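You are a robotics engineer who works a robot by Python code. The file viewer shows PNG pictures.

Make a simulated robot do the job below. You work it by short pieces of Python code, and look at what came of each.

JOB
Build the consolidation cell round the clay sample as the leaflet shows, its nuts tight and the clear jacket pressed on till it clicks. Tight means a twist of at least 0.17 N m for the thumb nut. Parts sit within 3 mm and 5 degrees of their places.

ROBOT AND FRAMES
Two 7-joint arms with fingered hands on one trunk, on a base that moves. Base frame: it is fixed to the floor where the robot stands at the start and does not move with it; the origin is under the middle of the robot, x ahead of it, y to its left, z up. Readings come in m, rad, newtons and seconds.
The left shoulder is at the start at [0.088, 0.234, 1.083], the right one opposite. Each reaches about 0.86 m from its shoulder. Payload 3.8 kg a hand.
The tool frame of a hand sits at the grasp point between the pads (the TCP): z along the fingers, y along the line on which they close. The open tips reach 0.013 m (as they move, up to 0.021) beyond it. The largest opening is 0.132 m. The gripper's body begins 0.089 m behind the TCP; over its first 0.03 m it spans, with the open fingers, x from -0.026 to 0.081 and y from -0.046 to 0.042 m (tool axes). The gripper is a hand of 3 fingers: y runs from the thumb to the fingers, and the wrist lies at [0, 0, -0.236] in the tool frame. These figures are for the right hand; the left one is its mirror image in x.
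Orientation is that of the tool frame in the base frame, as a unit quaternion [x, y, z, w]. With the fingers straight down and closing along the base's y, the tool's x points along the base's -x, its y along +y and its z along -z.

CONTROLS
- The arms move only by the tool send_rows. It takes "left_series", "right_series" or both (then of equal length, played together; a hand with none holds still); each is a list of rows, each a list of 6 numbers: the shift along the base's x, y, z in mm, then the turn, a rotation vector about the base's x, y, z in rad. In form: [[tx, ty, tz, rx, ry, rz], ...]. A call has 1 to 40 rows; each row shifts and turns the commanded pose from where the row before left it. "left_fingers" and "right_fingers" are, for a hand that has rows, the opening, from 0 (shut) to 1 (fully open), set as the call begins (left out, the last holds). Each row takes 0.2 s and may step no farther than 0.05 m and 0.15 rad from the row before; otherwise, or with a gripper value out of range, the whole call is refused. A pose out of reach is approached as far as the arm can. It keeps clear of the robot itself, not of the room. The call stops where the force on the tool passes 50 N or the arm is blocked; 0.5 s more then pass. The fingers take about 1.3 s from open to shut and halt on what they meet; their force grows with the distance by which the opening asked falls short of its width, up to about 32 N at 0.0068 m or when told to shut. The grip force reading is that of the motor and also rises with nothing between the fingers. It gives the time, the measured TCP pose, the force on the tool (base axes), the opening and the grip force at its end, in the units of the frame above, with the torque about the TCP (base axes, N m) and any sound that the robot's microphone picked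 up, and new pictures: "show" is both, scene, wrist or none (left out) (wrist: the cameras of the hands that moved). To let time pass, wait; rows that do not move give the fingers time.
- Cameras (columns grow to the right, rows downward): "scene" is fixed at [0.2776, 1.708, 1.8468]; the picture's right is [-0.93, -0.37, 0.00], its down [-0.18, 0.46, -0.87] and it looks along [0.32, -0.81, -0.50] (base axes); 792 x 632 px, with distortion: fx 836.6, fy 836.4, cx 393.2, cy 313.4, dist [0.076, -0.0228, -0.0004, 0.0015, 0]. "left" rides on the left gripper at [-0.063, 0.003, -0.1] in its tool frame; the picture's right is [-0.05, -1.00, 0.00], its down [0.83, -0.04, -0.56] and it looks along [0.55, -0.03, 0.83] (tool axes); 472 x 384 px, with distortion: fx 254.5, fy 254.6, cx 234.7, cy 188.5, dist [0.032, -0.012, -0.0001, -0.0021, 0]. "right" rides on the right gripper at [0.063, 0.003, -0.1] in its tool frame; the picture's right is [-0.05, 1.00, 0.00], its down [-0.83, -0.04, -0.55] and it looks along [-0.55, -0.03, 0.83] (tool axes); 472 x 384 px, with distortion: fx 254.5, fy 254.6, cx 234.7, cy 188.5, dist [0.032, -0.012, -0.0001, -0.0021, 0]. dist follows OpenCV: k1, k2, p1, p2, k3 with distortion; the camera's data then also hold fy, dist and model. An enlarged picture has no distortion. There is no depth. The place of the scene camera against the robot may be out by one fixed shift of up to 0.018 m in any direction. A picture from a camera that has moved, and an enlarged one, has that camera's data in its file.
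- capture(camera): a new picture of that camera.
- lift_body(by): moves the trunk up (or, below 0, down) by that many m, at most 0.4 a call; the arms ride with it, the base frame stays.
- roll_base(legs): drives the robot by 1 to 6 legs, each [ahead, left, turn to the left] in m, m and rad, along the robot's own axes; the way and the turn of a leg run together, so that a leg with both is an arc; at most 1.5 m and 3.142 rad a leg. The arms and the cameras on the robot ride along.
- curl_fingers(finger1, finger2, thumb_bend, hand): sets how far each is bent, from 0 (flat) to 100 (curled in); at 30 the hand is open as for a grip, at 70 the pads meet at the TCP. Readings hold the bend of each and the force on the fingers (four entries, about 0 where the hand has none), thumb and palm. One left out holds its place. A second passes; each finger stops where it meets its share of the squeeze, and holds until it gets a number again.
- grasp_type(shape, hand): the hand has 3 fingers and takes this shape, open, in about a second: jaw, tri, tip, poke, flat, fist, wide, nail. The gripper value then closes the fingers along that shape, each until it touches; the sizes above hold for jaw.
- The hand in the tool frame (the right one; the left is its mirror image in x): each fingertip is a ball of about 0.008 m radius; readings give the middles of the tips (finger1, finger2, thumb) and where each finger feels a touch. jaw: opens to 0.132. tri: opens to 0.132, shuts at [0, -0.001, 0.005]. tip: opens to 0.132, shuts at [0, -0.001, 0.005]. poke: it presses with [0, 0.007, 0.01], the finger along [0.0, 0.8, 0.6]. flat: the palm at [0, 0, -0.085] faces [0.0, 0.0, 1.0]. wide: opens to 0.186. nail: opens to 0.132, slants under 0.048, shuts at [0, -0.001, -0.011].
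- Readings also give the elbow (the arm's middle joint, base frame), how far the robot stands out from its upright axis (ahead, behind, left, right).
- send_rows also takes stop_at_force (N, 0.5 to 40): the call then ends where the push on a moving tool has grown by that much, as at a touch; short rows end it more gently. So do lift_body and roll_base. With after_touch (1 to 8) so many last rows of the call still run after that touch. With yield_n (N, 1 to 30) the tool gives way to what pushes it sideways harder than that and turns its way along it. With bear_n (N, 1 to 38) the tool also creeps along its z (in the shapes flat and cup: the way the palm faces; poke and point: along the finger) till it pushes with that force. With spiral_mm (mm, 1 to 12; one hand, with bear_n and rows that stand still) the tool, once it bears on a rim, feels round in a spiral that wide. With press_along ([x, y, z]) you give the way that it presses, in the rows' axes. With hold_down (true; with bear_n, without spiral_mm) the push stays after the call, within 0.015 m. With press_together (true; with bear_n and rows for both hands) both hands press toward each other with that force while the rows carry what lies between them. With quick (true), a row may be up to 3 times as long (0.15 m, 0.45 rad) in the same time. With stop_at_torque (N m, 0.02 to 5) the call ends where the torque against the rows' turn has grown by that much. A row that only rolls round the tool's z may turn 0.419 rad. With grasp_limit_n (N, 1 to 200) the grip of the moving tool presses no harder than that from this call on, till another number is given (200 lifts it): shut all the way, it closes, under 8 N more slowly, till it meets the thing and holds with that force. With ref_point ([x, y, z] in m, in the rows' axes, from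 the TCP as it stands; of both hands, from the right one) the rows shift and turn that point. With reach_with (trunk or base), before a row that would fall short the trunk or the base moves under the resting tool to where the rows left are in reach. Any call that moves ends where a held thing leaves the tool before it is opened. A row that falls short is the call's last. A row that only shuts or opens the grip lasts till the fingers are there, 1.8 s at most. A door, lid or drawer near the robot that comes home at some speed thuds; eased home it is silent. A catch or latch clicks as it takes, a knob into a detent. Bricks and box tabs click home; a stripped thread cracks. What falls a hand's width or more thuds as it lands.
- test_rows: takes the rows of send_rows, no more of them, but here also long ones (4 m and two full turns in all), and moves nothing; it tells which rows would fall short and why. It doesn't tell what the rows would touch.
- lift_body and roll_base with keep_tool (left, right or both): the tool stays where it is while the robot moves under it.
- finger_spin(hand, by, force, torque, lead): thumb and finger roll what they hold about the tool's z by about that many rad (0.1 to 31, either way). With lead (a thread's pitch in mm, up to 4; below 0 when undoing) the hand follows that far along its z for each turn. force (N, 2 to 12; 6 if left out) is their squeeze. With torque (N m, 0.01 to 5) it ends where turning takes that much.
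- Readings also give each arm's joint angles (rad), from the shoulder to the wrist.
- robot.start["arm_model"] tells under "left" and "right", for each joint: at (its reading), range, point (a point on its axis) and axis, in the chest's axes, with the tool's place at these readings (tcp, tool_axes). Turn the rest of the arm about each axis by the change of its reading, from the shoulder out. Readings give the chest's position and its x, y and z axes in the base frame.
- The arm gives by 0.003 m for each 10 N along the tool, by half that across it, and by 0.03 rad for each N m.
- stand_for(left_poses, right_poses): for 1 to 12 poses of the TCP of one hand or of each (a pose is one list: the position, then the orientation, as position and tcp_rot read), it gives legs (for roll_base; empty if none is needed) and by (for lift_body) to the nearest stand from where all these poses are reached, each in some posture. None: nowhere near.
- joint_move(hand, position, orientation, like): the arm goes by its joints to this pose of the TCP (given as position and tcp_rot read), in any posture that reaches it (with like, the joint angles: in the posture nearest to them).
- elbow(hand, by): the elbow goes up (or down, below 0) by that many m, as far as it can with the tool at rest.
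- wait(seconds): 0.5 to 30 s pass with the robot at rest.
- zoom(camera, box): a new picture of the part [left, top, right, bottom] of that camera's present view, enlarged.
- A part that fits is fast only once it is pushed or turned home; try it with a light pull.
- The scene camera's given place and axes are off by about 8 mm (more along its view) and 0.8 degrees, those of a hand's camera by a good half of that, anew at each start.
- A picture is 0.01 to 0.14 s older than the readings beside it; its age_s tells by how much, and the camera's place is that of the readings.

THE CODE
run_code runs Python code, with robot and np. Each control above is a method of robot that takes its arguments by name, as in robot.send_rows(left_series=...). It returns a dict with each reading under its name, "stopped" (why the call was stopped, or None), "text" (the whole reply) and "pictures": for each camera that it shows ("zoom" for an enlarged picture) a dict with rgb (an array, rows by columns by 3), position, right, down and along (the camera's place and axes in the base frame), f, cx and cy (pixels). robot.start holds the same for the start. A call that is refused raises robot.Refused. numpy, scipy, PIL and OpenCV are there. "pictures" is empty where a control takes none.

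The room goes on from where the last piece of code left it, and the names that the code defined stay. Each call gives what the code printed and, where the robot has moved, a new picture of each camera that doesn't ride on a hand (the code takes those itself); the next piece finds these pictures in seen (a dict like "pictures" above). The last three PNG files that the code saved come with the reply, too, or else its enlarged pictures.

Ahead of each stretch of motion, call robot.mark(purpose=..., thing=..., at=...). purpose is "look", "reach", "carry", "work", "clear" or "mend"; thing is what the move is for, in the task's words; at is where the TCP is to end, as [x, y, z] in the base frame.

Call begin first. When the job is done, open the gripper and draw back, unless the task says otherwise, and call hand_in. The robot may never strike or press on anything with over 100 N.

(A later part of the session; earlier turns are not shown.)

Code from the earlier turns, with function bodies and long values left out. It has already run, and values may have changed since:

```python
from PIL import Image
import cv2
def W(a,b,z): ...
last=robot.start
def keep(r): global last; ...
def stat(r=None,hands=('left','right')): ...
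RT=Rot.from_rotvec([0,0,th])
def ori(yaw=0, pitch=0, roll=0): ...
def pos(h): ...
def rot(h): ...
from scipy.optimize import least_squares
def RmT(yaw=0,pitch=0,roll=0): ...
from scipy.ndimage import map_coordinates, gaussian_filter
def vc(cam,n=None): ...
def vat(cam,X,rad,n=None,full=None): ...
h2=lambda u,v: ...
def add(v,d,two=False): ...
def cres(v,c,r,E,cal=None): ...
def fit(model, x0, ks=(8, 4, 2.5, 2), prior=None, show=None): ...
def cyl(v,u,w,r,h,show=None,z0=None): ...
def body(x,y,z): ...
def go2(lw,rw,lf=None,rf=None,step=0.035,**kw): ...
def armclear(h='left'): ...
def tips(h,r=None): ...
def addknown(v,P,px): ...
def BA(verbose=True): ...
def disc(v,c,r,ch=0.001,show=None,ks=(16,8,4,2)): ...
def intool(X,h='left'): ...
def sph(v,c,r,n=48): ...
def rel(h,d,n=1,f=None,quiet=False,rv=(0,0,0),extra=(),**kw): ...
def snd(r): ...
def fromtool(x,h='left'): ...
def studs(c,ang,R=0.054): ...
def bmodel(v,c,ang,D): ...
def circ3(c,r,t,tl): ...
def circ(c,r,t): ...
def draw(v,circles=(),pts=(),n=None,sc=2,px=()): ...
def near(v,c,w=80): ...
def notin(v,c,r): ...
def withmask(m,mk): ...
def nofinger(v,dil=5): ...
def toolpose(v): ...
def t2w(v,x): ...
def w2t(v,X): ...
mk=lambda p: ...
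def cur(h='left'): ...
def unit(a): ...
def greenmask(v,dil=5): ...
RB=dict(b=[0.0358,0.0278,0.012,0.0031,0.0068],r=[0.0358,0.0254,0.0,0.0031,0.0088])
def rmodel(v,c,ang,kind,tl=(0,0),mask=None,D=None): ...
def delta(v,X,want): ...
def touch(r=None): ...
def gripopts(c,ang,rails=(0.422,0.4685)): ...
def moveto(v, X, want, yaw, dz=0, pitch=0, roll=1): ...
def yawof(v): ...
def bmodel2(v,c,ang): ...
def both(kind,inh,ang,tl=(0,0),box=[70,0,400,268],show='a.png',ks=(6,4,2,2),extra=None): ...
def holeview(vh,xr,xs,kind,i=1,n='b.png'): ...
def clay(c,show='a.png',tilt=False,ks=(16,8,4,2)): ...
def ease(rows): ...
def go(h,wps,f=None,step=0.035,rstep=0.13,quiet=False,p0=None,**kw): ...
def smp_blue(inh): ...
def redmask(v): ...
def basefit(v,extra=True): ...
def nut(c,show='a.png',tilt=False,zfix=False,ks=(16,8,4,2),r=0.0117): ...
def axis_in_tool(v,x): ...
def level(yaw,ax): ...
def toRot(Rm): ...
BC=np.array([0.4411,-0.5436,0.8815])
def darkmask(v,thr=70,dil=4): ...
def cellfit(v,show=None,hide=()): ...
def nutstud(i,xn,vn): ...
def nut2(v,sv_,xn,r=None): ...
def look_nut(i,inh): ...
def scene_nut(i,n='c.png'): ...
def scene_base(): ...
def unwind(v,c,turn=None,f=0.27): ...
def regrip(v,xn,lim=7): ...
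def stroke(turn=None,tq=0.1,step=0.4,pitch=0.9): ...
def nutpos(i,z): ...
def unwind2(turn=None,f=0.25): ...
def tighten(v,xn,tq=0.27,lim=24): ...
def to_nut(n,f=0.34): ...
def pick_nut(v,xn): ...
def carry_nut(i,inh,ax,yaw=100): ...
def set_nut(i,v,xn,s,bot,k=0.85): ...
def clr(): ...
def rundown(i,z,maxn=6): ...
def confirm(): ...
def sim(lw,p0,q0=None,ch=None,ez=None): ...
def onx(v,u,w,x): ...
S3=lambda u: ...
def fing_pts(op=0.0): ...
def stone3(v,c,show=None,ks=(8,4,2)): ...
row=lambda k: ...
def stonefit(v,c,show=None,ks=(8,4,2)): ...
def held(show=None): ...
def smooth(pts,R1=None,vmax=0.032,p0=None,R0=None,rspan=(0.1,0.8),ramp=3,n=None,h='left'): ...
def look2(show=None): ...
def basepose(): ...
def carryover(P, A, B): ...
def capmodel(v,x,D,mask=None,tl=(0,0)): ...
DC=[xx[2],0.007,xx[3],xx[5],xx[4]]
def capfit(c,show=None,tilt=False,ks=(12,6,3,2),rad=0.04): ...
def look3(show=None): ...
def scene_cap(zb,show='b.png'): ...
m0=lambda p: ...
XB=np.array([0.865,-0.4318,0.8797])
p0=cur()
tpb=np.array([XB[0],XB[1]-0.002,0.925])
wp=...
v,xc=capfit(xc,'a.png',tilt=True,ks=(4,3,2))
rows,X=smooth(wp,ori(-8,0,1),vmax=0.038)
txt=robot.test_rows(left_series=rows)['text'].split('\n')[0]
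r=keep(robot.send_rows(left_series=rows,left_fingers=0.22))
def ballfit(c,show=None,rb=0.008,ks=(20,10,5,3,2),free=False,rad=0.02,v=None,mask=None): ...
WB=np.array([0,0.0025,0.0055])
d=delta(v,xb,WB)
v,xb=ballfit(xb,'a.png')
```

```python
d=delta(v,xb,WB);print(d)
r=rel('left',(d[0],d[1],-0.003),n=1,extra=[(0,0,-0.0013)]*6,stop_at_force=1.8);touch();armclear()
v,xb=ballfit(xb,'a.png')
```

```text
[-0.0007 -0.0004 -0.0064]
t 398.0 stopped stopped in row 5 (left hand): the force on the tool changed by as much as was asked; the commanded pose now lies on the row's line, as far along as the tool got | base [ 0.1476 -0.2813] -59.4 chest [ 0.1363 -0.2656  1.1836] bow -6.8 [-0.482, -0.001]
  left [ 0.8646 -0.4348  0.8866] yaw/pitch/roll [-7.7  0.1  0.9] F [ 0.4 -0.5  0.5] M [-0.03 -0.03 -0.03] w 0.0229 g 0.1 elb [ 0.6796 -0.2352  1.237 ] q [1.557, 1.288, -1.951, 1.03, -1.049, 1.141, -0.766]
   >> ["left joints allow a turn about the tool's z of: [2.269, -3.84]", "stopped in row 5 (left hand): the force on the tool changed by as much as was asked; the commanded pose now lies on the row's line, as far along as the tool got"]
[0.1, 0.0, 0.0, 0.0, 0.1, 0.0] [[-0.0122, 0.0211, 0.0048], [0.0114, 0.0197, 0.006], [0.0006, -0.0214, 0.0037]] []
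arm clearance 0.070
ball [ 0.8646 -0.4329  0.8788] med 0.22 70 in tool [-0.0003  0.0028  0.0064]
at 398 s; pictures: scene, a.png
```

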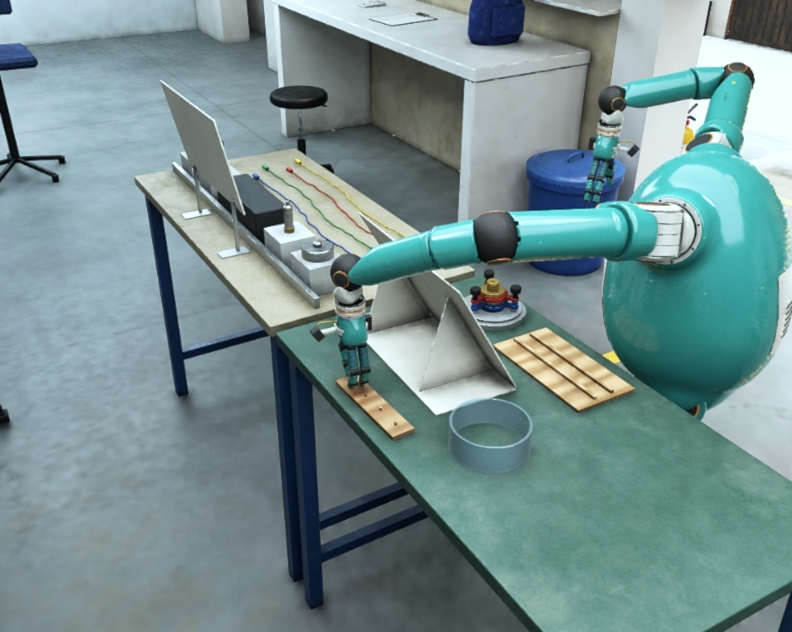

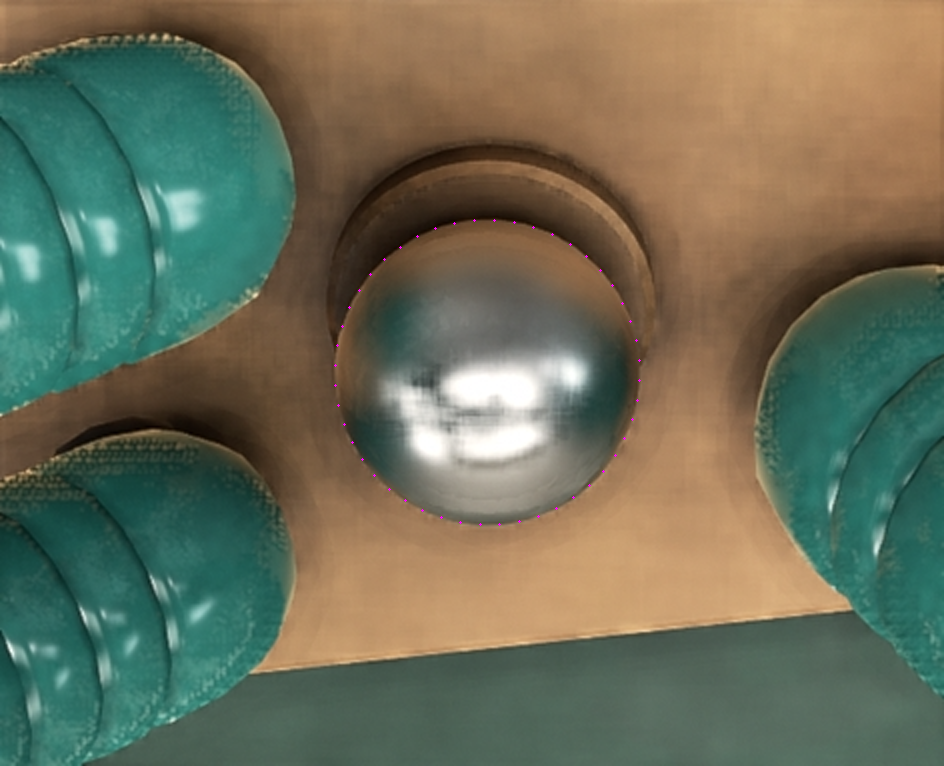

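```python
r=keep(robot.send_rows(left_series=[[0.]*6]*2,bear_n=2.5));stat(r,('left',));touch()
r=keep(robot.send_rows(left_series=[[0.]*6],left_fingers=0.0,grasp_limit_n=4,bear_n=2.5));stat(r,('left',));touch()
v,xb=ballfit(xb,'a.png',ks=(10,5,3,2))
```

```text
t 398.7 stopped None | base [ 0.1476 -0.2813] -59.4 chest [ 0.1363 -0.2655  1.1837] bow -6.8 [-0.482, -0.001]
  left [ 0.865  -0.435   0.8846] yaw/pitch/roll [-7.7  0.1  0.9] F [-0.6 -0.   1.5] M [ 0.01 -0.    0.04] w 0.0228 g 0.0 elb [ 0.6792 -0.2308  1.2337] q [1.555, 1.286, -1.951, 1.028, -1.049, 1.14, -0.768]
[0.1, 0.0, 0.1, 0.1, 0.5, 0.0] [[-0.0122, 0.0211, 0.0048], [0.0114, 0.0197, 0.006], [0.0006, -0.0214, 0.0037]] ['left_touch: [-, -, [-0.0028, -0.0235, 0.0155]]']
t 400.0 stopped None | base [ 0.1476 -0.2813] -59.4 chest [ 0.1361 -0.2655  1.1837] bow -6.8 [-0.482, -0.001]
  left [ 0.8649 -0.4351  0.8847] yaw/pitch/roll [-7.7  0.1  0.9] F [0.2 0.  1.9] M [-0.05  0.01 -0.02] w 0.0042 g 3.8 elb [ 0.6792 -0.2308  1.2337] q [1.555, 1.286, -1.951, 1.028, -1.049, 1.14, -0.768]
[4.1, 1.9, 0.0, 0.0, 5.5, 0.0] [[-0.0121, 0.0125, 0.0055], [0.0123, 0.009, 0.0049], [-0.0007, -0.013, 0.004]] ['left_touch: [[-0.0081, 0.0082, 0.0085], [0.0062, 0.0057, 0.0061], [-0.0014, -0.0077, 0.0067]]']
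ball [ 0.8646 -0.4331  0.8787] med 0.23 46 in tool [-0.0003  0.0028  0.0059]
at 400 s; pictures: scene, a.png
```

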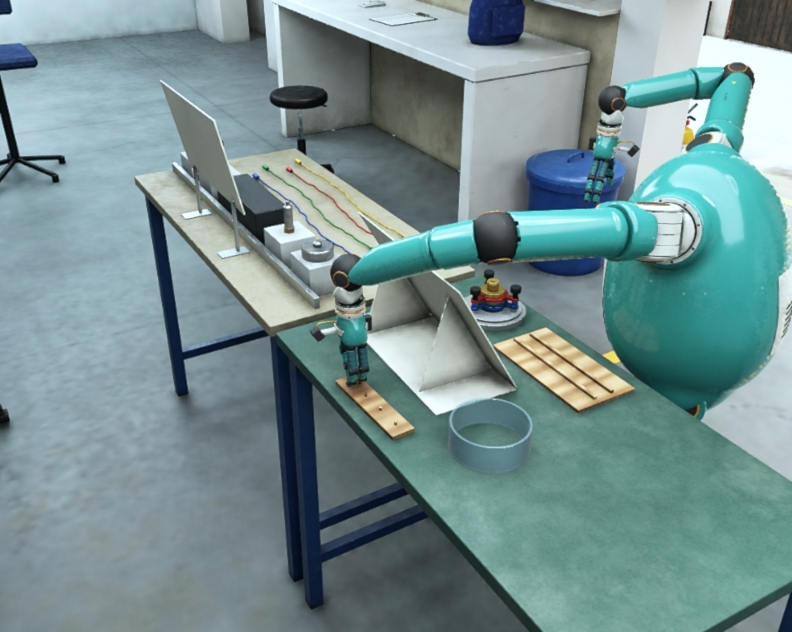

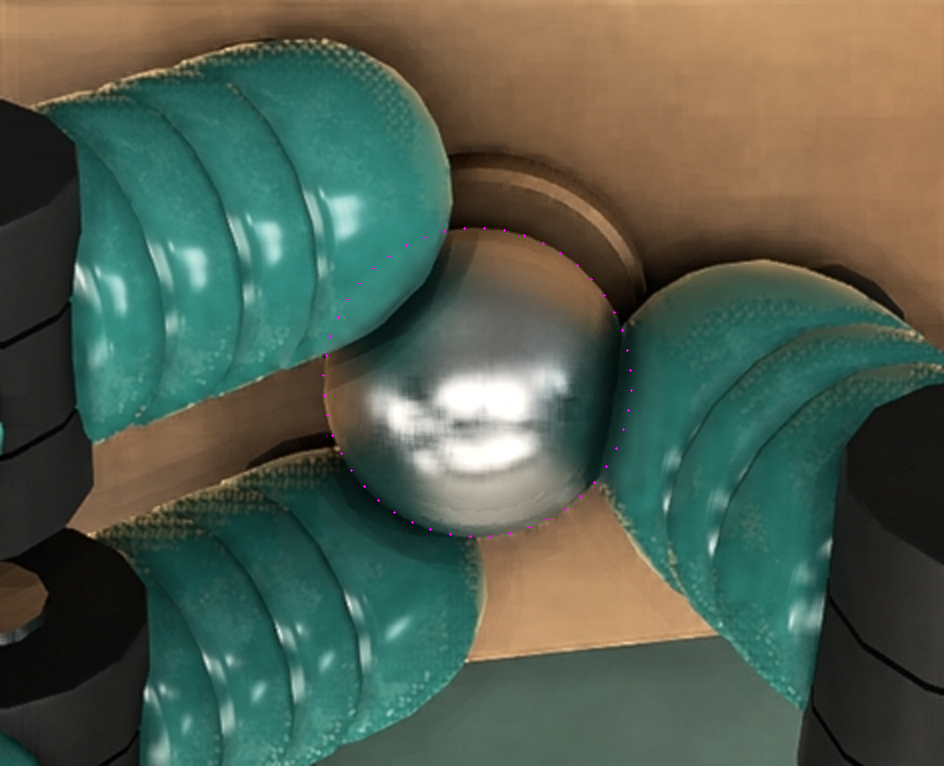

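```python
robot.mark(purpose='carry',thing='steel ball',at=list(W(BC[0],BC[1],0.962)))
r=keep(robot.send_rows(left_series=[[0,0,1.5,0,0,0],[0,0,2.,0,0,0],[0,0,1.,0,0,0],[0.]*6,[0.]*6]));stat(r,('left',));snd(r);touch()
v,xb=ballfit(t2w(vc('left'),[0,0.0028,0.006]),'a.png',ks=(10,5,3,2))
vat('scene',xb,0.03,'b.png')
```

```text
t 401.7 stopped None | base [ 0.1476 -0.2813] -59.4 chest [ 0.1363 -0.2656  1.1836] bow -6.8 [-0.482, -0.001]
  left [ 0.8638 -0.4345  0.8871] yaw/pitch/roll [-7.7  0.1  0.9] F [-0.2  0.4 -0.2] M [0.01 0.01 0.03] w 0.0042 g 4.3 elb [ 0.6795 -0.2295  1.2359] q [1.557, 1.29, -1.95, 1.031, -1.051, 1.143, -0.764]
   >> ["left joints allow a turn about the tool's z of: [2.269, -3.84]"]
[3.5, 1.9, 0.0, 0.1, 4.4, 0.0] [[-0.0121, 0.0125, 0.0055], [0.0123, 0.009, 0.0049], [-0.0007, -0.013, 0.004]] ['left_touch: [[-0.007, 0.0078, 0.006], [0.0063, 0.0063, 0.0055], [-0.0013, -0.006, 0.005]]']
ball [ 0.8646 -0.4327  0.8818] med 0.24 44 in tool [-0.0003  0.0028  0.0059]
at 402 s; pictures: scene, a.png, b.png
```

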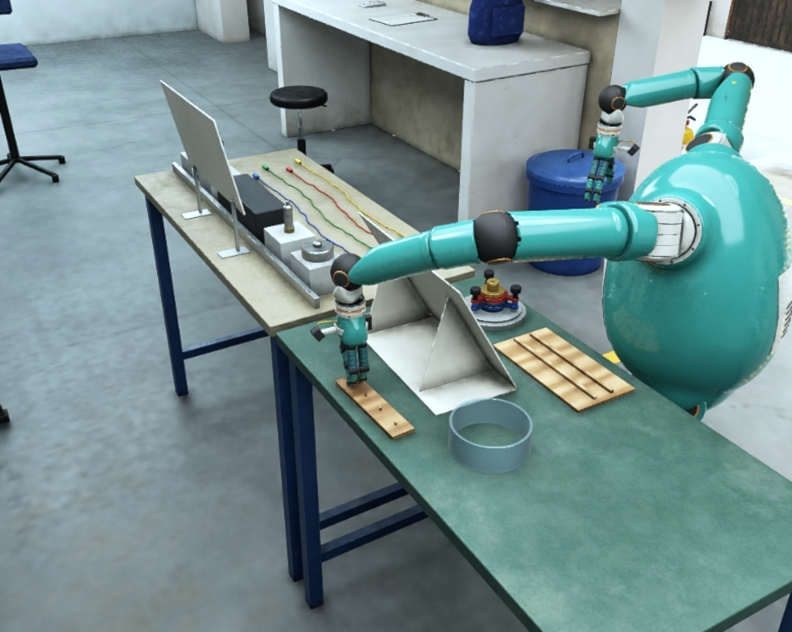

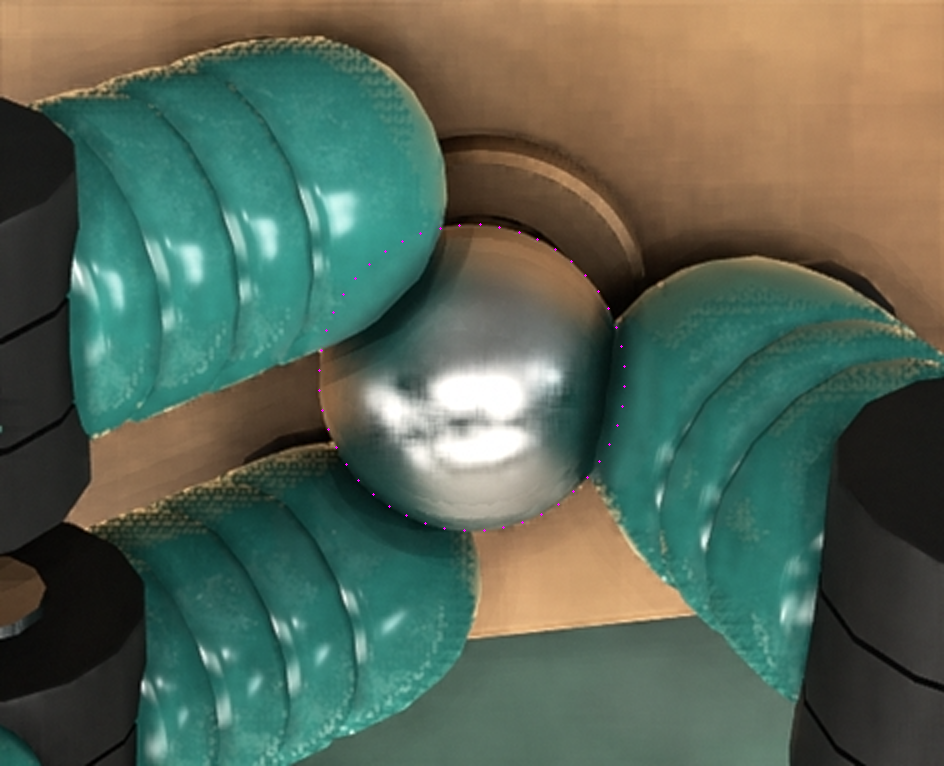

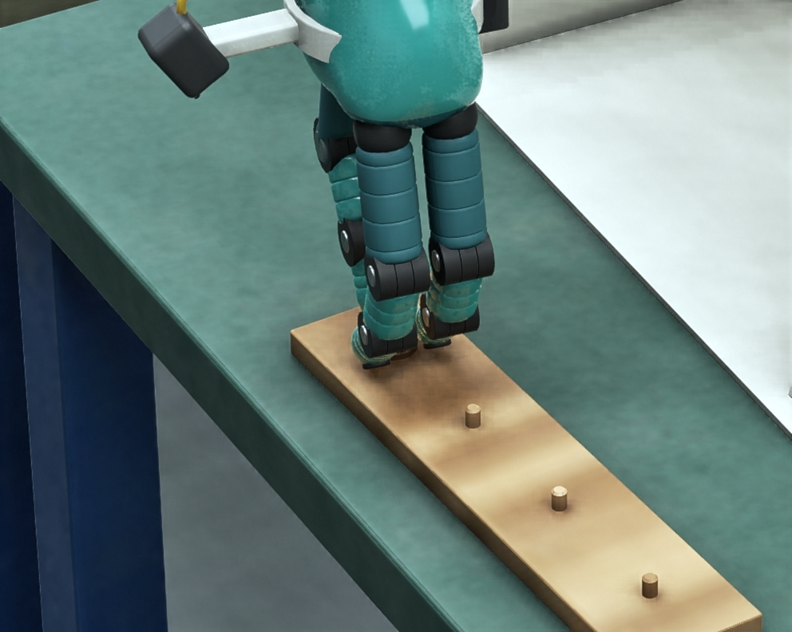

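```python
inb=w2t(v,xb)
Rm=RmT(-3.6,0,1);tp=np.array([0.4415,-0.5432,0.9485+0.008+0.011])-Rm@inb;p0=cur()
rows,X=smooth([(p0[0]-0.001,p0[1],0.96),(0.853,-0.435,1.07),(0.81,-0.44,1.16),(0.71,-0.465,1.187),(0.59,-0.50,1.16),(tp[0]+0.03,tp[1]+0.01,1.075),(tp[0],tp[1],1.005),tp],toRot(Rm),vmax=0.03,ramp=4,p0=p0)
txt=robot.test_rows(left_series=rows)['text'].split('\n')[0];print(len(rows),txt);assert txt.startswith('every')
r=keep(robot.send_rows(left_series=rows));stat(r,('left',));snd(r);touch();armclear()
v,xb=ballfit(t2w(vc('left'),inb),'a.png',ks=(6,4,3,2))
v=vat('left',[BC[0],BC[1],0.945],0.036,'b.png')
vat('scene',[BC[0],BC[1],0.95],0.04,'c.png')
```

```text
31 every row is in reach
t 408.4 stopped None | base [ 0.1476 -0.2813] -59.4 chest [ 0.1362 -0.2652  1.1839] bow -6.7 [-0.482, -0.001]
  left [ 0.4421 -0.5457  0.9704] yaw/pitch/roll [-4.  -0.   0.9] F [-0.3  0.2  0.1] M [-0.01 -0.01  0.  ] w 0.0038 g 4.3 elb [ 0.6053 -0.3379  1.3483] q [2.068, 0.953, -1.918, 2.032, -1.251, 1.068, 0.693]
   >> ["left joints allow a turn about the tool's z of: [3.665, -2.793]"]
[3.6, 1.3, 0.0, 0.0, 4.1, 0.1] [[-0.0121, 0.0125, 0.0055], [0.0116, 0.0097, 0.0064], [-0.0002, -0.0119, 0.0046]] ['left_touch: [[-0.0071, 0.0073, 0.0061], [0.0058, 0.0064, 0.0062], [-0.0011, -0.0062, 0.0049]]']
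arm clearance 0.250
ball [ 0.4432 -0.542   0.9642] med 0.22 36 in tool [-0.0002  0.0029  0.0062]
at 408 s; pictures: scene, a.png, b.png, c.png
```

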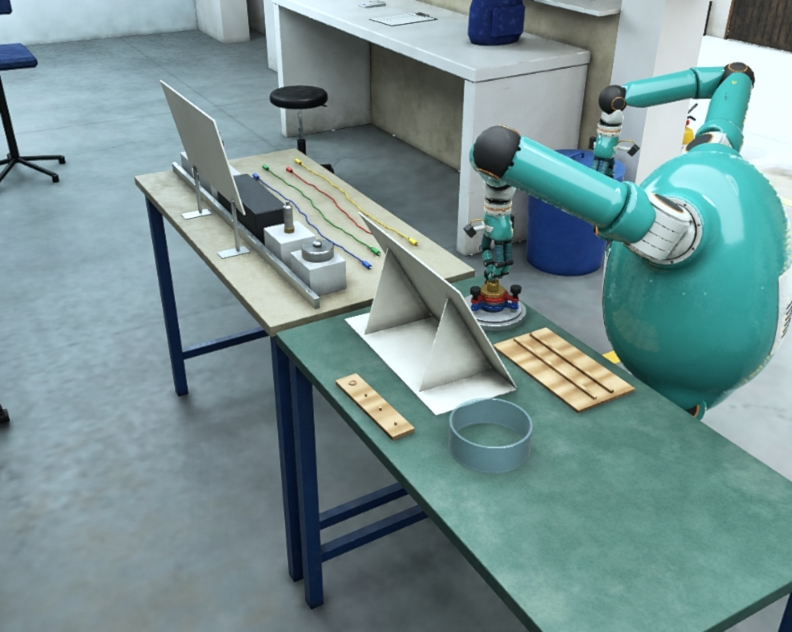

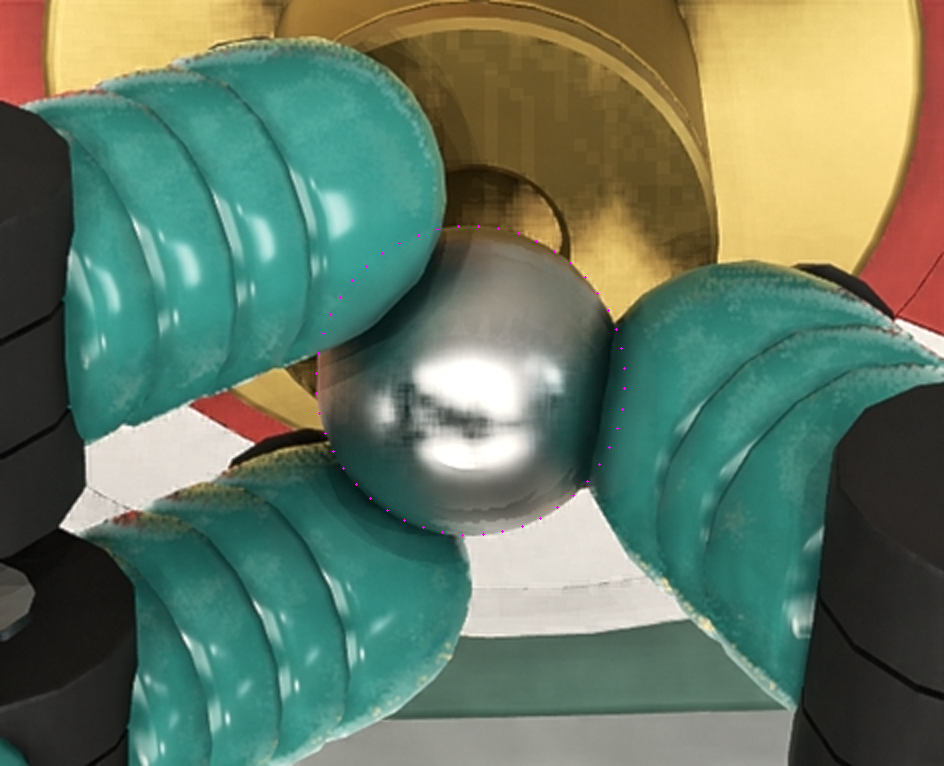

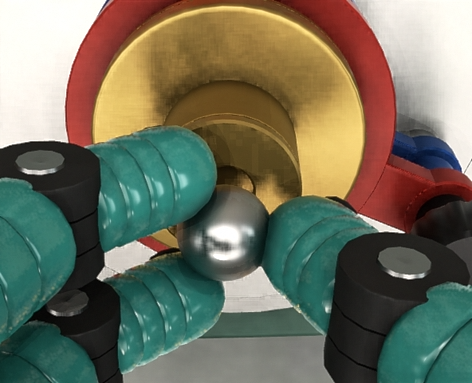

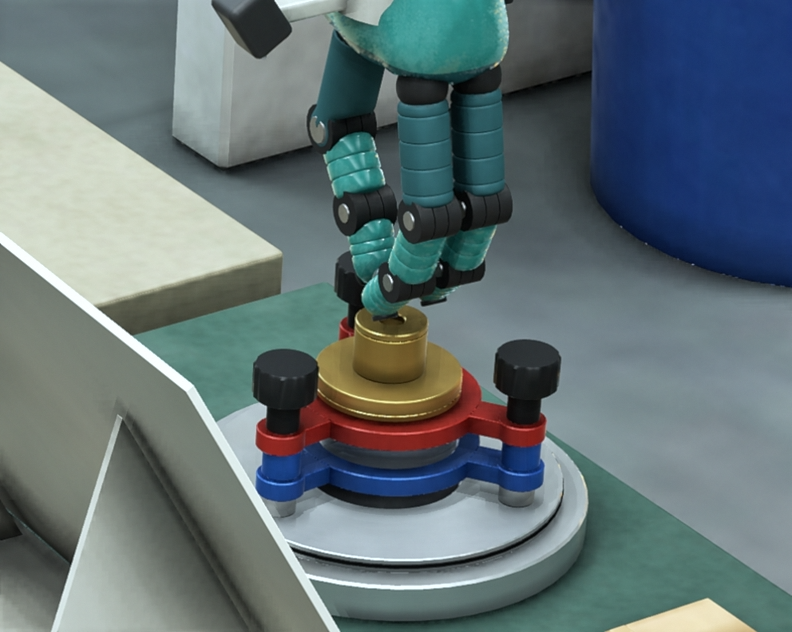

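```python
def look4(show='a.png',c0=(0.4418,-0.5428,0.9485)):
    vb_,xb=ballfit(t2w(vc('left'),inb),None,ks=(6,4,3,2))
    v=vat('left',[BC[0]+0.008,BC[1],0.945],0.034);nf=nofinger(v)
    poly=v.proj(sph(v,xb,0.008)).astype(np.float32);m=lambda p: nf(p) and cv2.pointPolygonTest(poly,(float(p[0]),float(p[1])),True)<-4
    def mod(x):
        mm=capmodel(v,x,DC,mask=m);mm[0][3].update(arc=(-110,100),n=120);mm[1][3].update(arc=(-110,40));mm[2][3].update(arc=(-80,20))
        return mm+[(v,(x[0],x[1],x[2]-0.0301),RB['r'][0],dict(n=80,mask=m,arc=(-100,80)))]
    xc=fit(mod,c0,ks=(8,5,3,2),show=show)
    print('socket - ball mm',(xc-xb)*1000);return v,xb,xc
v,xb,xc=look4()
```

```text
ball [ 0.4431 -0.542   0.9641] med 0.21 35 in tool [-0.0002  0.0029  0.0062]
fit [ 0.4425 -0.5419  0.9484] med px 0.23 n [95, 40, 23, 40]
socket - ball mm [ -0.6197   0.1673 -15.6838]
at 408 s; pictures: a.png
```

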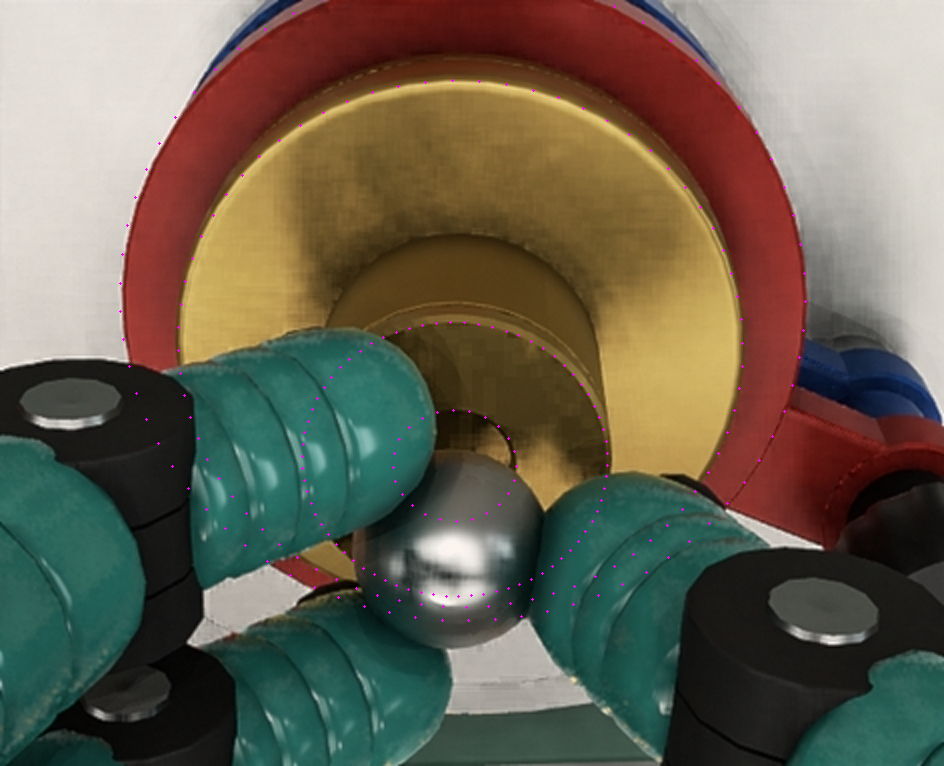

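```python
r=rel('left',(-0.0006,0.0002,-0.003),n=1,extra=[(0,0,-0.0025)]+[(0,0,-0.001)]*7,stop_at_force=1.6);touch()
v,xb,xc=look4(c0=xc)
```

```text
t 410.3 stopped stopped in row 7 (left hand): the force on the tool changed by as much as was asked; the commanded pose now lies on the row's line, as far along as the tool got | base [ 0.1476 -0.2813] -59.4 chest [ 0.1362 -0.2652  1.1839] bow -6.7 [-0.482, -0.001]
  left [ 0.4404 -0.545   0.965 ] yaw/pitch/roll [-4.  -0.   0.9] F [-0.2 -0.2  0. ] M [-0.03  0.   -0.02] w 0.004 g 4.1 elb [ 0.6037 -0.3436  1.3421] q [2.058, 0.946, -1.923, 2.035, -1.267, 1.056, 0.705]
   >> ["left joints allow a turn about the tool's z of: [3.665, -2.793]", "stopped in row 7 (left hand): the force on the tool changed by as much as was asked; the commanded pose now lies on the row's line, as far along as the tool got"]
[4.3, 1.5, 0.1, 0.1, 5.0, 0.0] [[-0.0124, 0.0107, 0.0056], [0.0115, 0.0088, 0.0048], [-0.0002, -0.0119, 0.0046]] ['left_touch: [[-0.0071, 0.0067, 0.0062], [0.0062, 0.0058, 0.0061], [-0.0005, -0.0059, 0.0054]]']
ball [ 0.4419 -0.5415  0.9579] med 0.25 35 in tool [-0.0004  0.0027  0.0056]
fit [ 0.4419 -0.542   0.9479] med px 0.22 n [96, 34, 30, 40]
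socket - ball mm [-0.0231 -0.488  -9.9736]
at 410 s; pictures: scene, a.png
```

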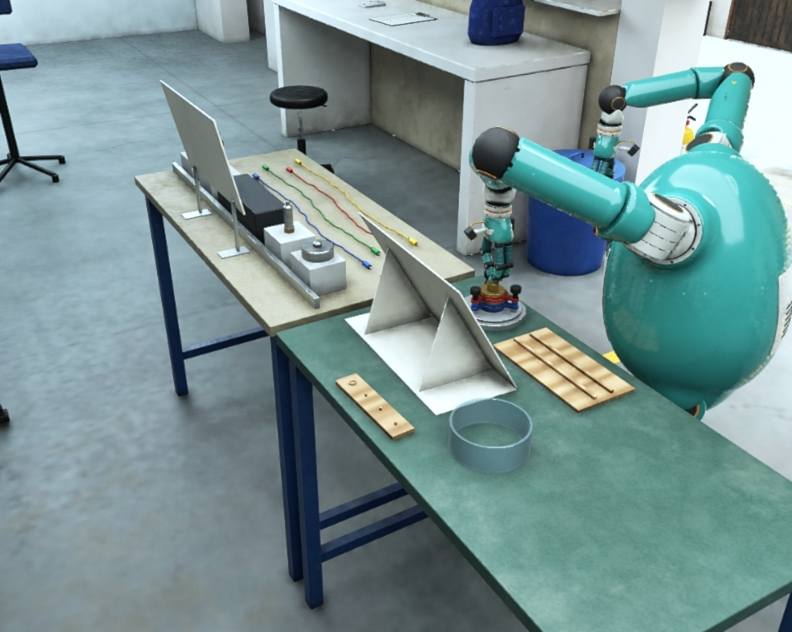

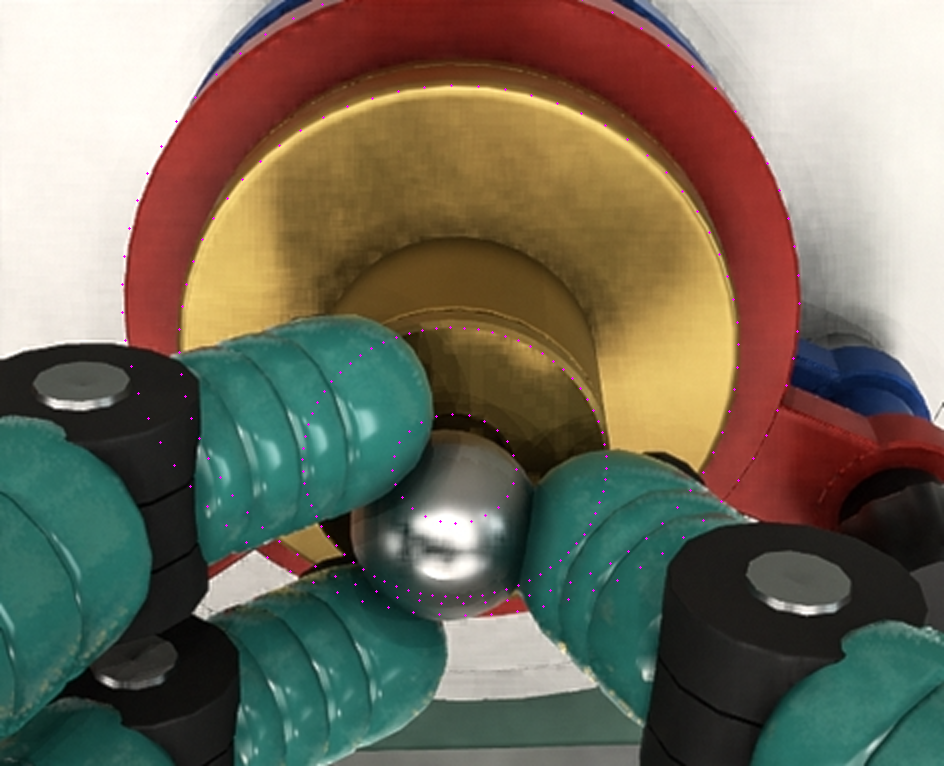

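```python
robot.mark(purpose='clear',thing='steel ball',at=list(W(BC[0],BC[1],1.0)))
r=keep(robot.send_rows(left_series=[[0.]*6]*3,left_fingers=0.095));stat(r,('left',));snd(r);touch()
inb_old=inb.copy();inb=inb+[0,0,0.0035]
v,xb,xc=look4(c0=xc)
vat('scene',[BC[0],BC[1],0.95],0.04,'c.png')
```

```text
t 411.6 stopped None | base [ 0.1476 -0.2813] -59.4 chest [ 0.1362 -0.2652  1.1839] bow -6.7 [-0.482, -0.001]
  left [ 0.4405 -0.544   0.9654] yaw/pitch/roll [-4.  -0.   0.9] F [-0.2  0.1  0. ] M [0. 0. 0.] w 0.0126 g 0.1 elb [ 0.6025 -0.3414  1.3435] q [2.059, 0.948, -1.922, 2.037, -1.264, 1.059, 0.703]
   >> ["left joints allow a turn about the tool's z of: [3.665, -2.793]"]
[0.0, 0.1, 0.1, 0.0, 0.0, 0.0] [[-0.0119, 0.0139, 0.0047], [0.0129, 0.0146, 0.006], [0.0007, -0.0155, 0.0038]] []
ball [ 0.4443 -0.5434  0.9585] med 0.74 33 in tool [-0.002   0.0025  0.0075]
fit [ 0.4426 -0.5437  0.9491] med px 0.21 n [96, 39, 0, 35]
socket - ball mm [-1.6116 -0.2702 -9.3716]
at 412 s; pictures: scene, a.png, c.png
```

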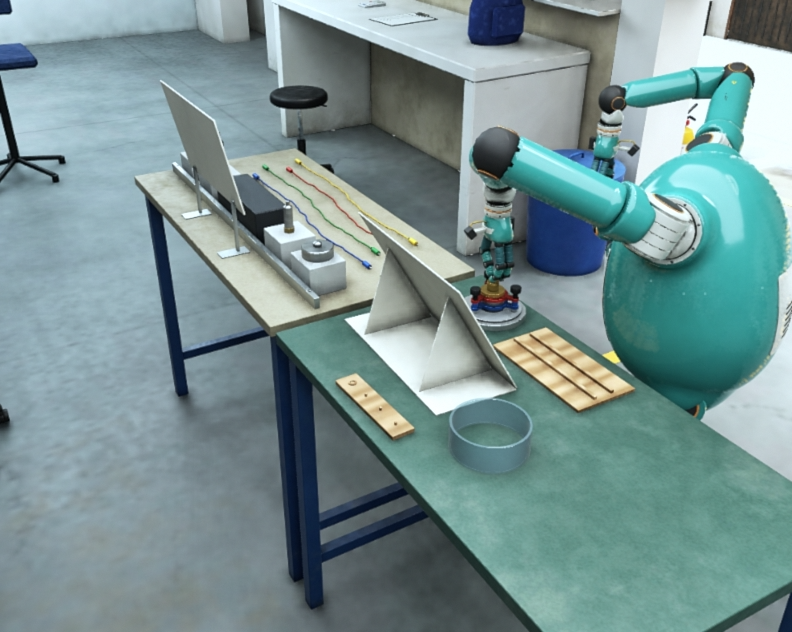

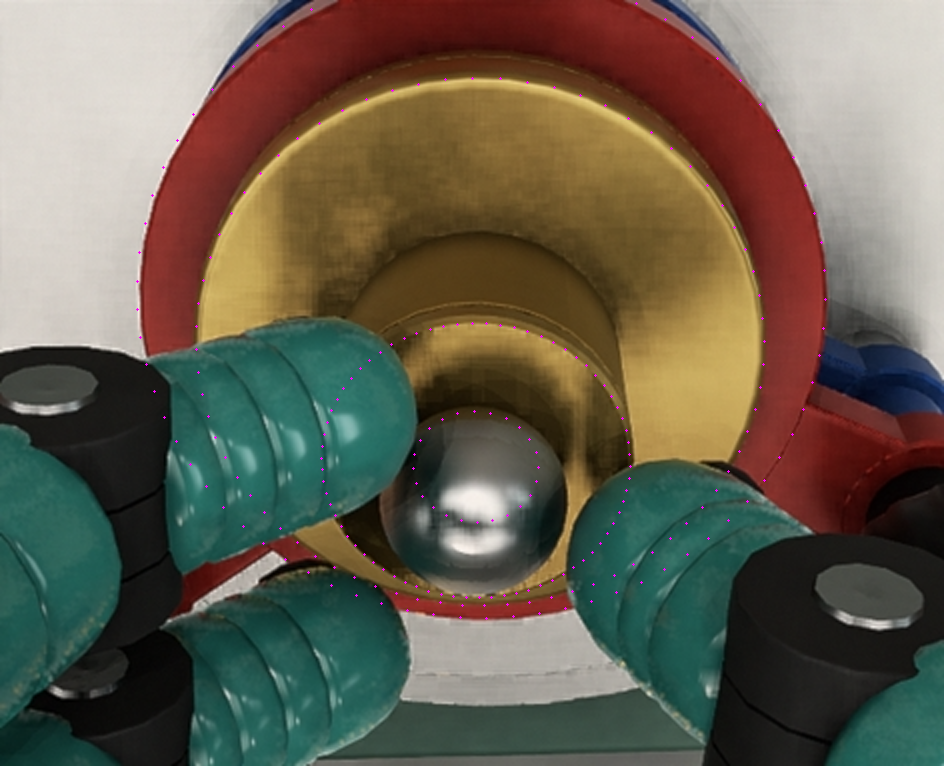

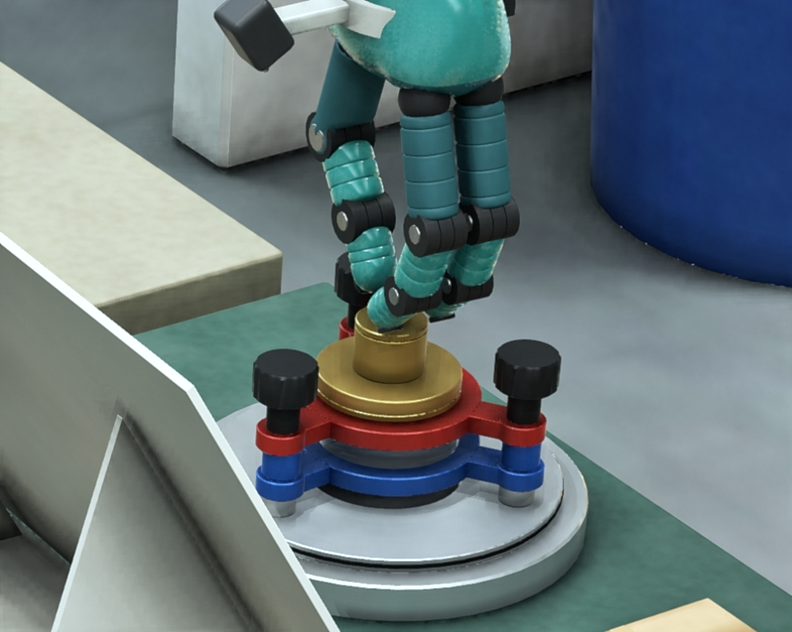

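```python
vb_,xb=ballfit(xc+[0,0,0.006],'a.png',ks=(8,5,3,2));print((xb-xc)*1000)
```

```text
ball [ 0.4425 -0.5437  0.9549] med 0.19 59 in tool [-0.0002  0.0021  0.0111]
[-0.1564  0.0379  5.7381]
at 412 s; pictures: a.png
```

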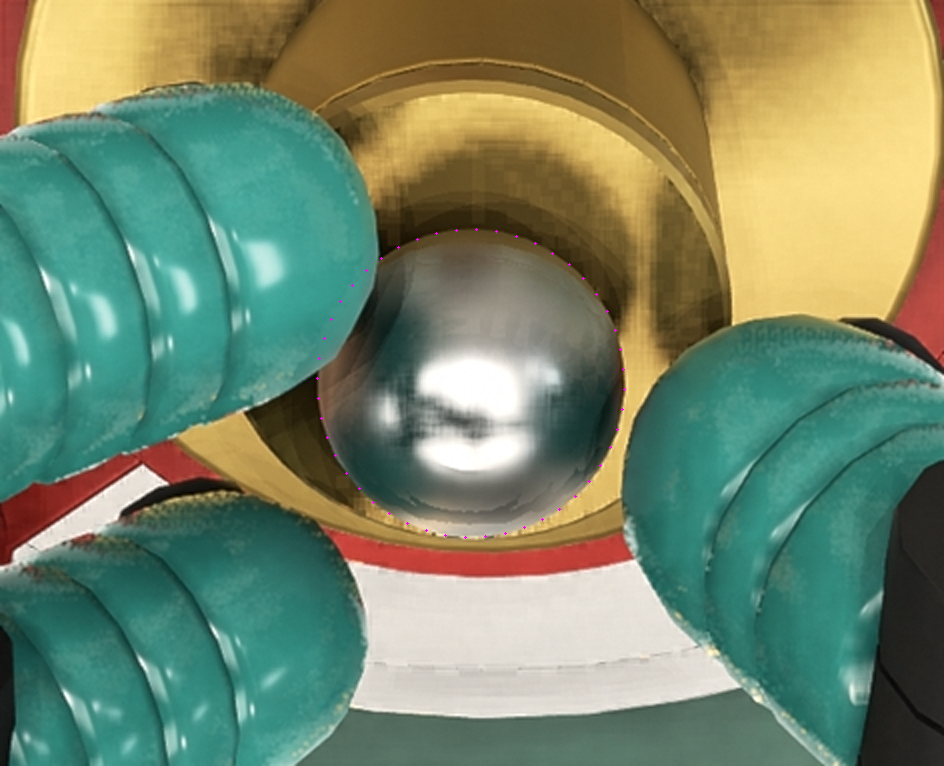

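```python
vr=vc('right');Image.fromarray(cv2.resize(vr.rgb,None,fx=3,fy=3,interpolation=cv2.INTER_CUBIC)).save('a.png')
print({k:last[k] for k in last if k.startswith('right') and ('tips' in k or 'bend' in k or 'width' in k or 'shape' in k or 'position' in k)})
stat(None,('right',))
vat('scene',pos('right')+[0,0,0.05],0.09,'b.png')
print(robot.start.keys())
```

```text
{'right_position': [0.547, -0.4856, 1.0209], 'right_gripper_width': 0.1322, 'right_shape': 'jaw', 'right_bend': [30.0, 30.0, 30.0], 'right_fingertips': [[0.0129, 0.0739, 0.0049], [-0.012, 0.0734, 0.0051], [-0.0005, -0.0748, 0.0039]]}
t 411.6 stopped None | base [ 0.1476 -0.2813] -59.4 chest [ 0.1362 -0.2652  1.1839] bow -6.7 [-0.482, -0.001]
  right [-0.0319 -0.7308  1.0209] yaw/pitch/roll [-59.3   0.1   0.2] F [ 0.5 -0.6  1.3] M [ 0.03 -0.   -0.01] w 0.1322 g 0.1 elb [-0.3002 -0.6004  1.2958] q [1.122, 1.916, -0.948, 2.26, 1.866, -1.419, -0.901]
dict_keys(['stopped', 'text', 'time_s', 'left_position', 'left_tcp_rot', 'left_ft_force', 'left_torque', 'left_gripper_width', 'left_grip_force', 'left_shape', 'left_bend', 'left_finger forces', 'left_fingertips', 'left_joint angles', 'left_elbow', 'right_position', 'right_tcp_rot', 'right_ft_force', 'right_torque', 'right_gripper_width', 'right_grip_force', 'right_shape', 'right_bend', 'right_finger forces', 'right_fingertips', 'right_joint angles', 'right_elbow', 'trunk travel left (down, up)', 'robot x, y, heading', 'stands out', 'chest position', 'chest axes', 'pictures', 'arm_model'])
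at 412 s; pictures: a.png, b.png
```

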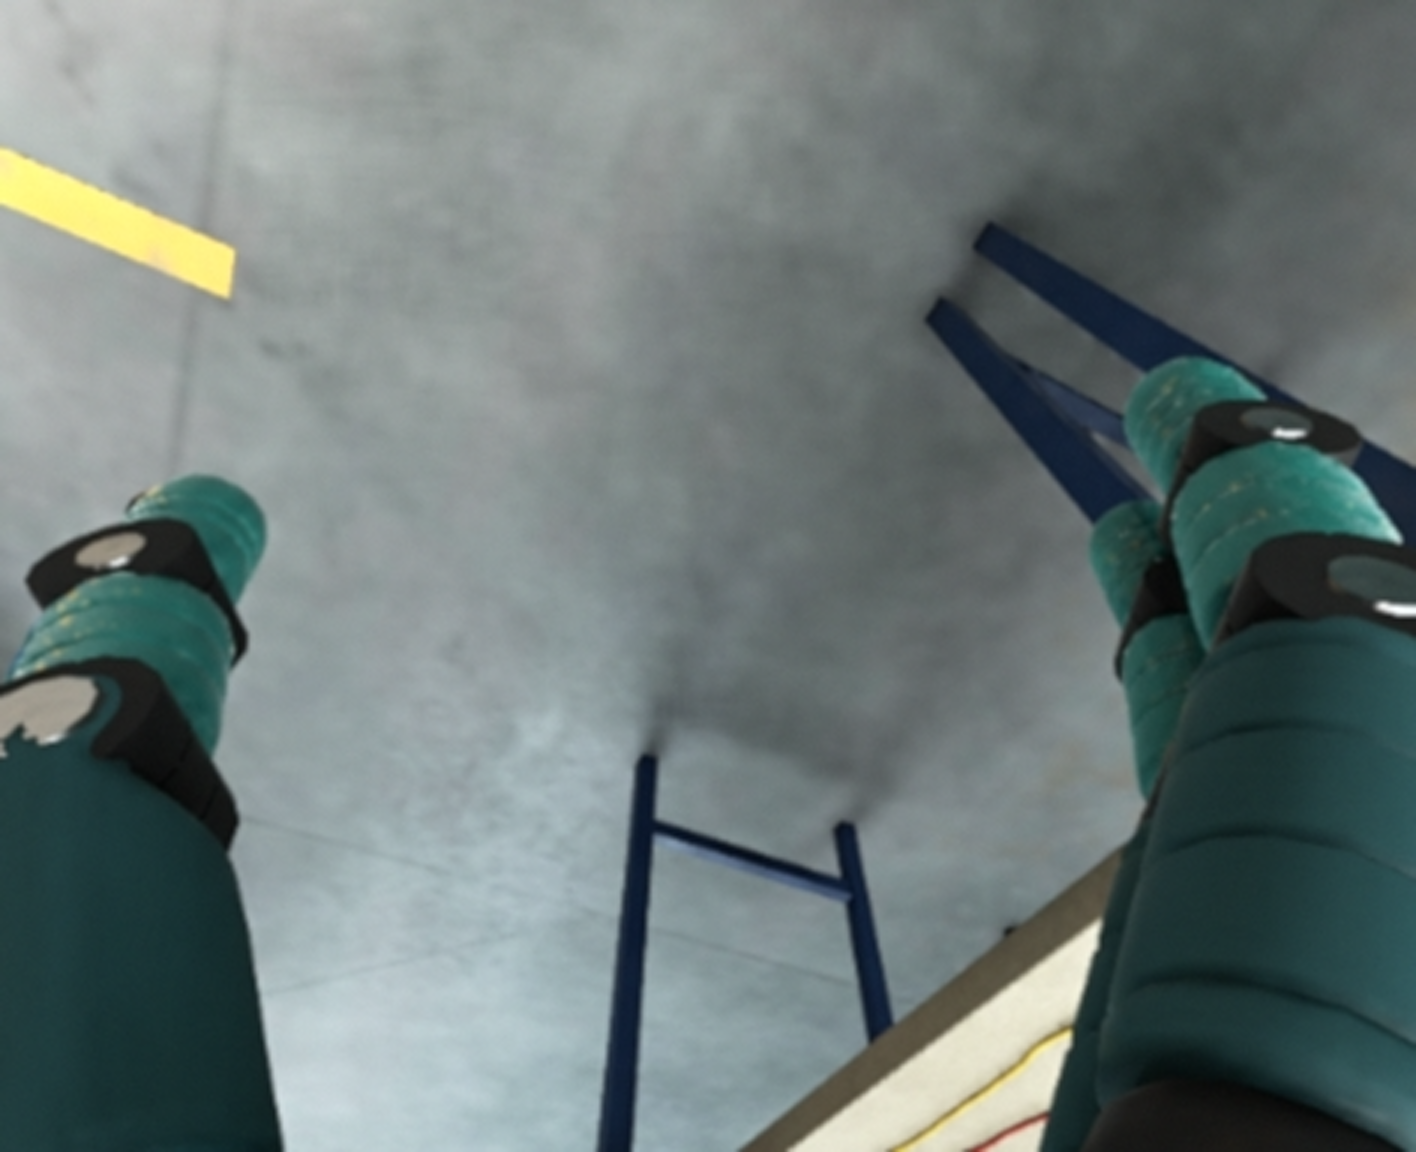

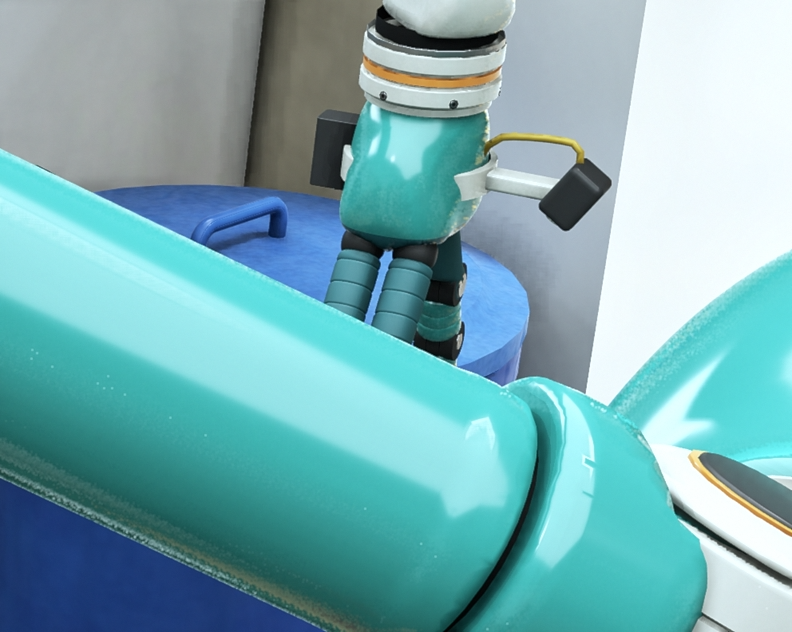

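```python
def onx_r(v,u,w,x):
    o,_=v.pose();P=v.onz(u,w,0.3);Rt=(RT.inv()*rot('right')).as_matrix();p=pos('right');ot=Rt.T@(o-p);d=Rt.T@(P-o);s=(x-ot[0])/d[0];return ot+s*d
for nm,u,w,x in (('fDIP',1276,423,0.0225),('tDIP',110,550,0.0105),('fPIP',1385,582,0.0235),('tPIP',40,708,0.013),('ftip',1195,425,0.012),('ttip',200,540,0)):
    print(nm,onx_r(vr,S3(u),S3(w),x).round(4))
```

```text
fDIP [ 0.0225  0.0661 -0.0224]
tDIP [ 0.0105 -0.0686 -0.0176]
fPIP [ 0.0235  0.0555 -0.0523]
tPIP [ 0.013  -0.0531 -0.0486]
ftip [0.012  0.0728 0.0007]
ttip [ 0.     -0.0728  0.0021]
at 412 s; pictures: none, as the robot has not moved
```

```python
XJ=np.array([0.730,-0.138,0.9175]);p0=cur()
wp=[(p0[0],p0[1],1.0),(p0[0]+0.03,p0[1]+0.03,1.09),(0.55,-0.43,1.155),(0.64,-0.29,1.18),(0.71,-0.16,1.14),(0.729,-0.137,1.04),(XJ[0],XJ[1],0.965)]
rows,X=smooth(wp,ori(0,0,0.5),vmax=0.038,p0=p0)
txt=robot.test_rows(left_series=rows)['text'].split('\n')[0];print(len(rows),txt);print(X.round(3)[8:]);sim([(w,ori(0,0,0.5)) for w in wp[2:]]+[((XJ[0],XJ[1],0.912),None)],p0)
```

```text
24 every row is in reach
[[ 0.531 -0.453  1.145]
 [ 0.553 -0.426  1.156]
 [ 0.574 -0.396  1.165]
 [ 0.595 -0.366  1.172]
 [ 0.614 -0.334  1.177]
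 [ 0.633 -0.302  1.18 ]
 [ 0.651 -0.27   1.179]
 [ 0.669 -0.237  1.174]
 [ 0.685 -0.205  1.165]
 [ 0.701 -0.174  1.151]
 [ 0.716 -0.152  1.126]
 [ 0.724 -0.143  1.09 ]
 [ 0.728 -0.138  1.054]
 [ 0.73  -0.137  1.016]
 [ 0.73  -0.137  0.989]
 [ 0.73  -0.138  0.972]
 [ 0.73  -0.138  0.965]]
[ 0.496 -0.488  1.06 ] err 0.0000 elb [ 0.632 -0.235  1.373] clr 0.266 [ 2.21  1.29 -1.88  2.14 -1.12  1.28  0.55]
[ 0.55  -0.43   1.155] err 0.0000 elb [ 0.636 -0.146  1.372] clr 0.282 [ 2.37  1.55 -1.82  2.08 -1.    1.59  0.38]
[ 0.595 -0.36   1.168] err 0.0000 elb [ 0.637 -0.074  1.334] clr 0.272 [ 2.4   1.8  -1.8   2.11 -1.03  1.76  0.23]
[ 0.64 -0.29  1.18] err 0.0000 elb [ 0.626 -0.02   1.293] clr 0.272 [ 2.43  2.02 -1.76  2.07 -1.09  1.96  0.04]
[ 0.675 -0.225  1.16 ] err 0.0000 elb [0.598 0.029 1.263] clr 0.269 [ 2.23  2.21 -1.61  2.06 -1.18  2.01 -0.19]
[ 0.71 -0.16  1.14] err 0.0000 elb [0.566 0.065 1.245] clr 0.271 [ 2.12  2.37 -1.58  1.98 -1.29  2.01 -0.46]
[ 0.72  -0.149  1.09 ] err 0.0000 elb [0.551 0.078 1.233] clr 0.231 [ 2.1   2.44 -1.71  2.02 -1.38  1.88 -0.54]
[ 0.729 -0.137  1.04 ] err 0.0000 elb [0.54  0.087 1.224] clr 0.195 [ 2.08  2.49 -1.85  2.02 -1.46  1.74 -0.6 ]
[ 0.73  -0.138  1.002] err 0.0000 elb [0.537 0.089 1.22 ] clr 0.167 [ 2.07  2.5  -1.97  2.04 -1.51  1.63 -0.6 ]
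[ 0.73  -0.138  0.965] err 0.0000 elb [0.538 0.088 1.217] clr 0.143 [ 2.07  2.5  -2.09  2.05 -1.57  1.52 -0.6 ]
[ 0.73  -0.138  0.938] err 0.0000 elb [0.54  0.087 1.215] clr 0.131 [ 2.07  2.49 -2.18  2.04 -1.61  1.45 -0.6 ]
[ 0.73  -0.138  0.912] err 0.0000 elb [0.543 0.084 1.213] clr 0.123 [ 2.09  2.48 -2.28  2.03 -1.64  1.37 -0.59]
at 412 s; pictures: scene
```

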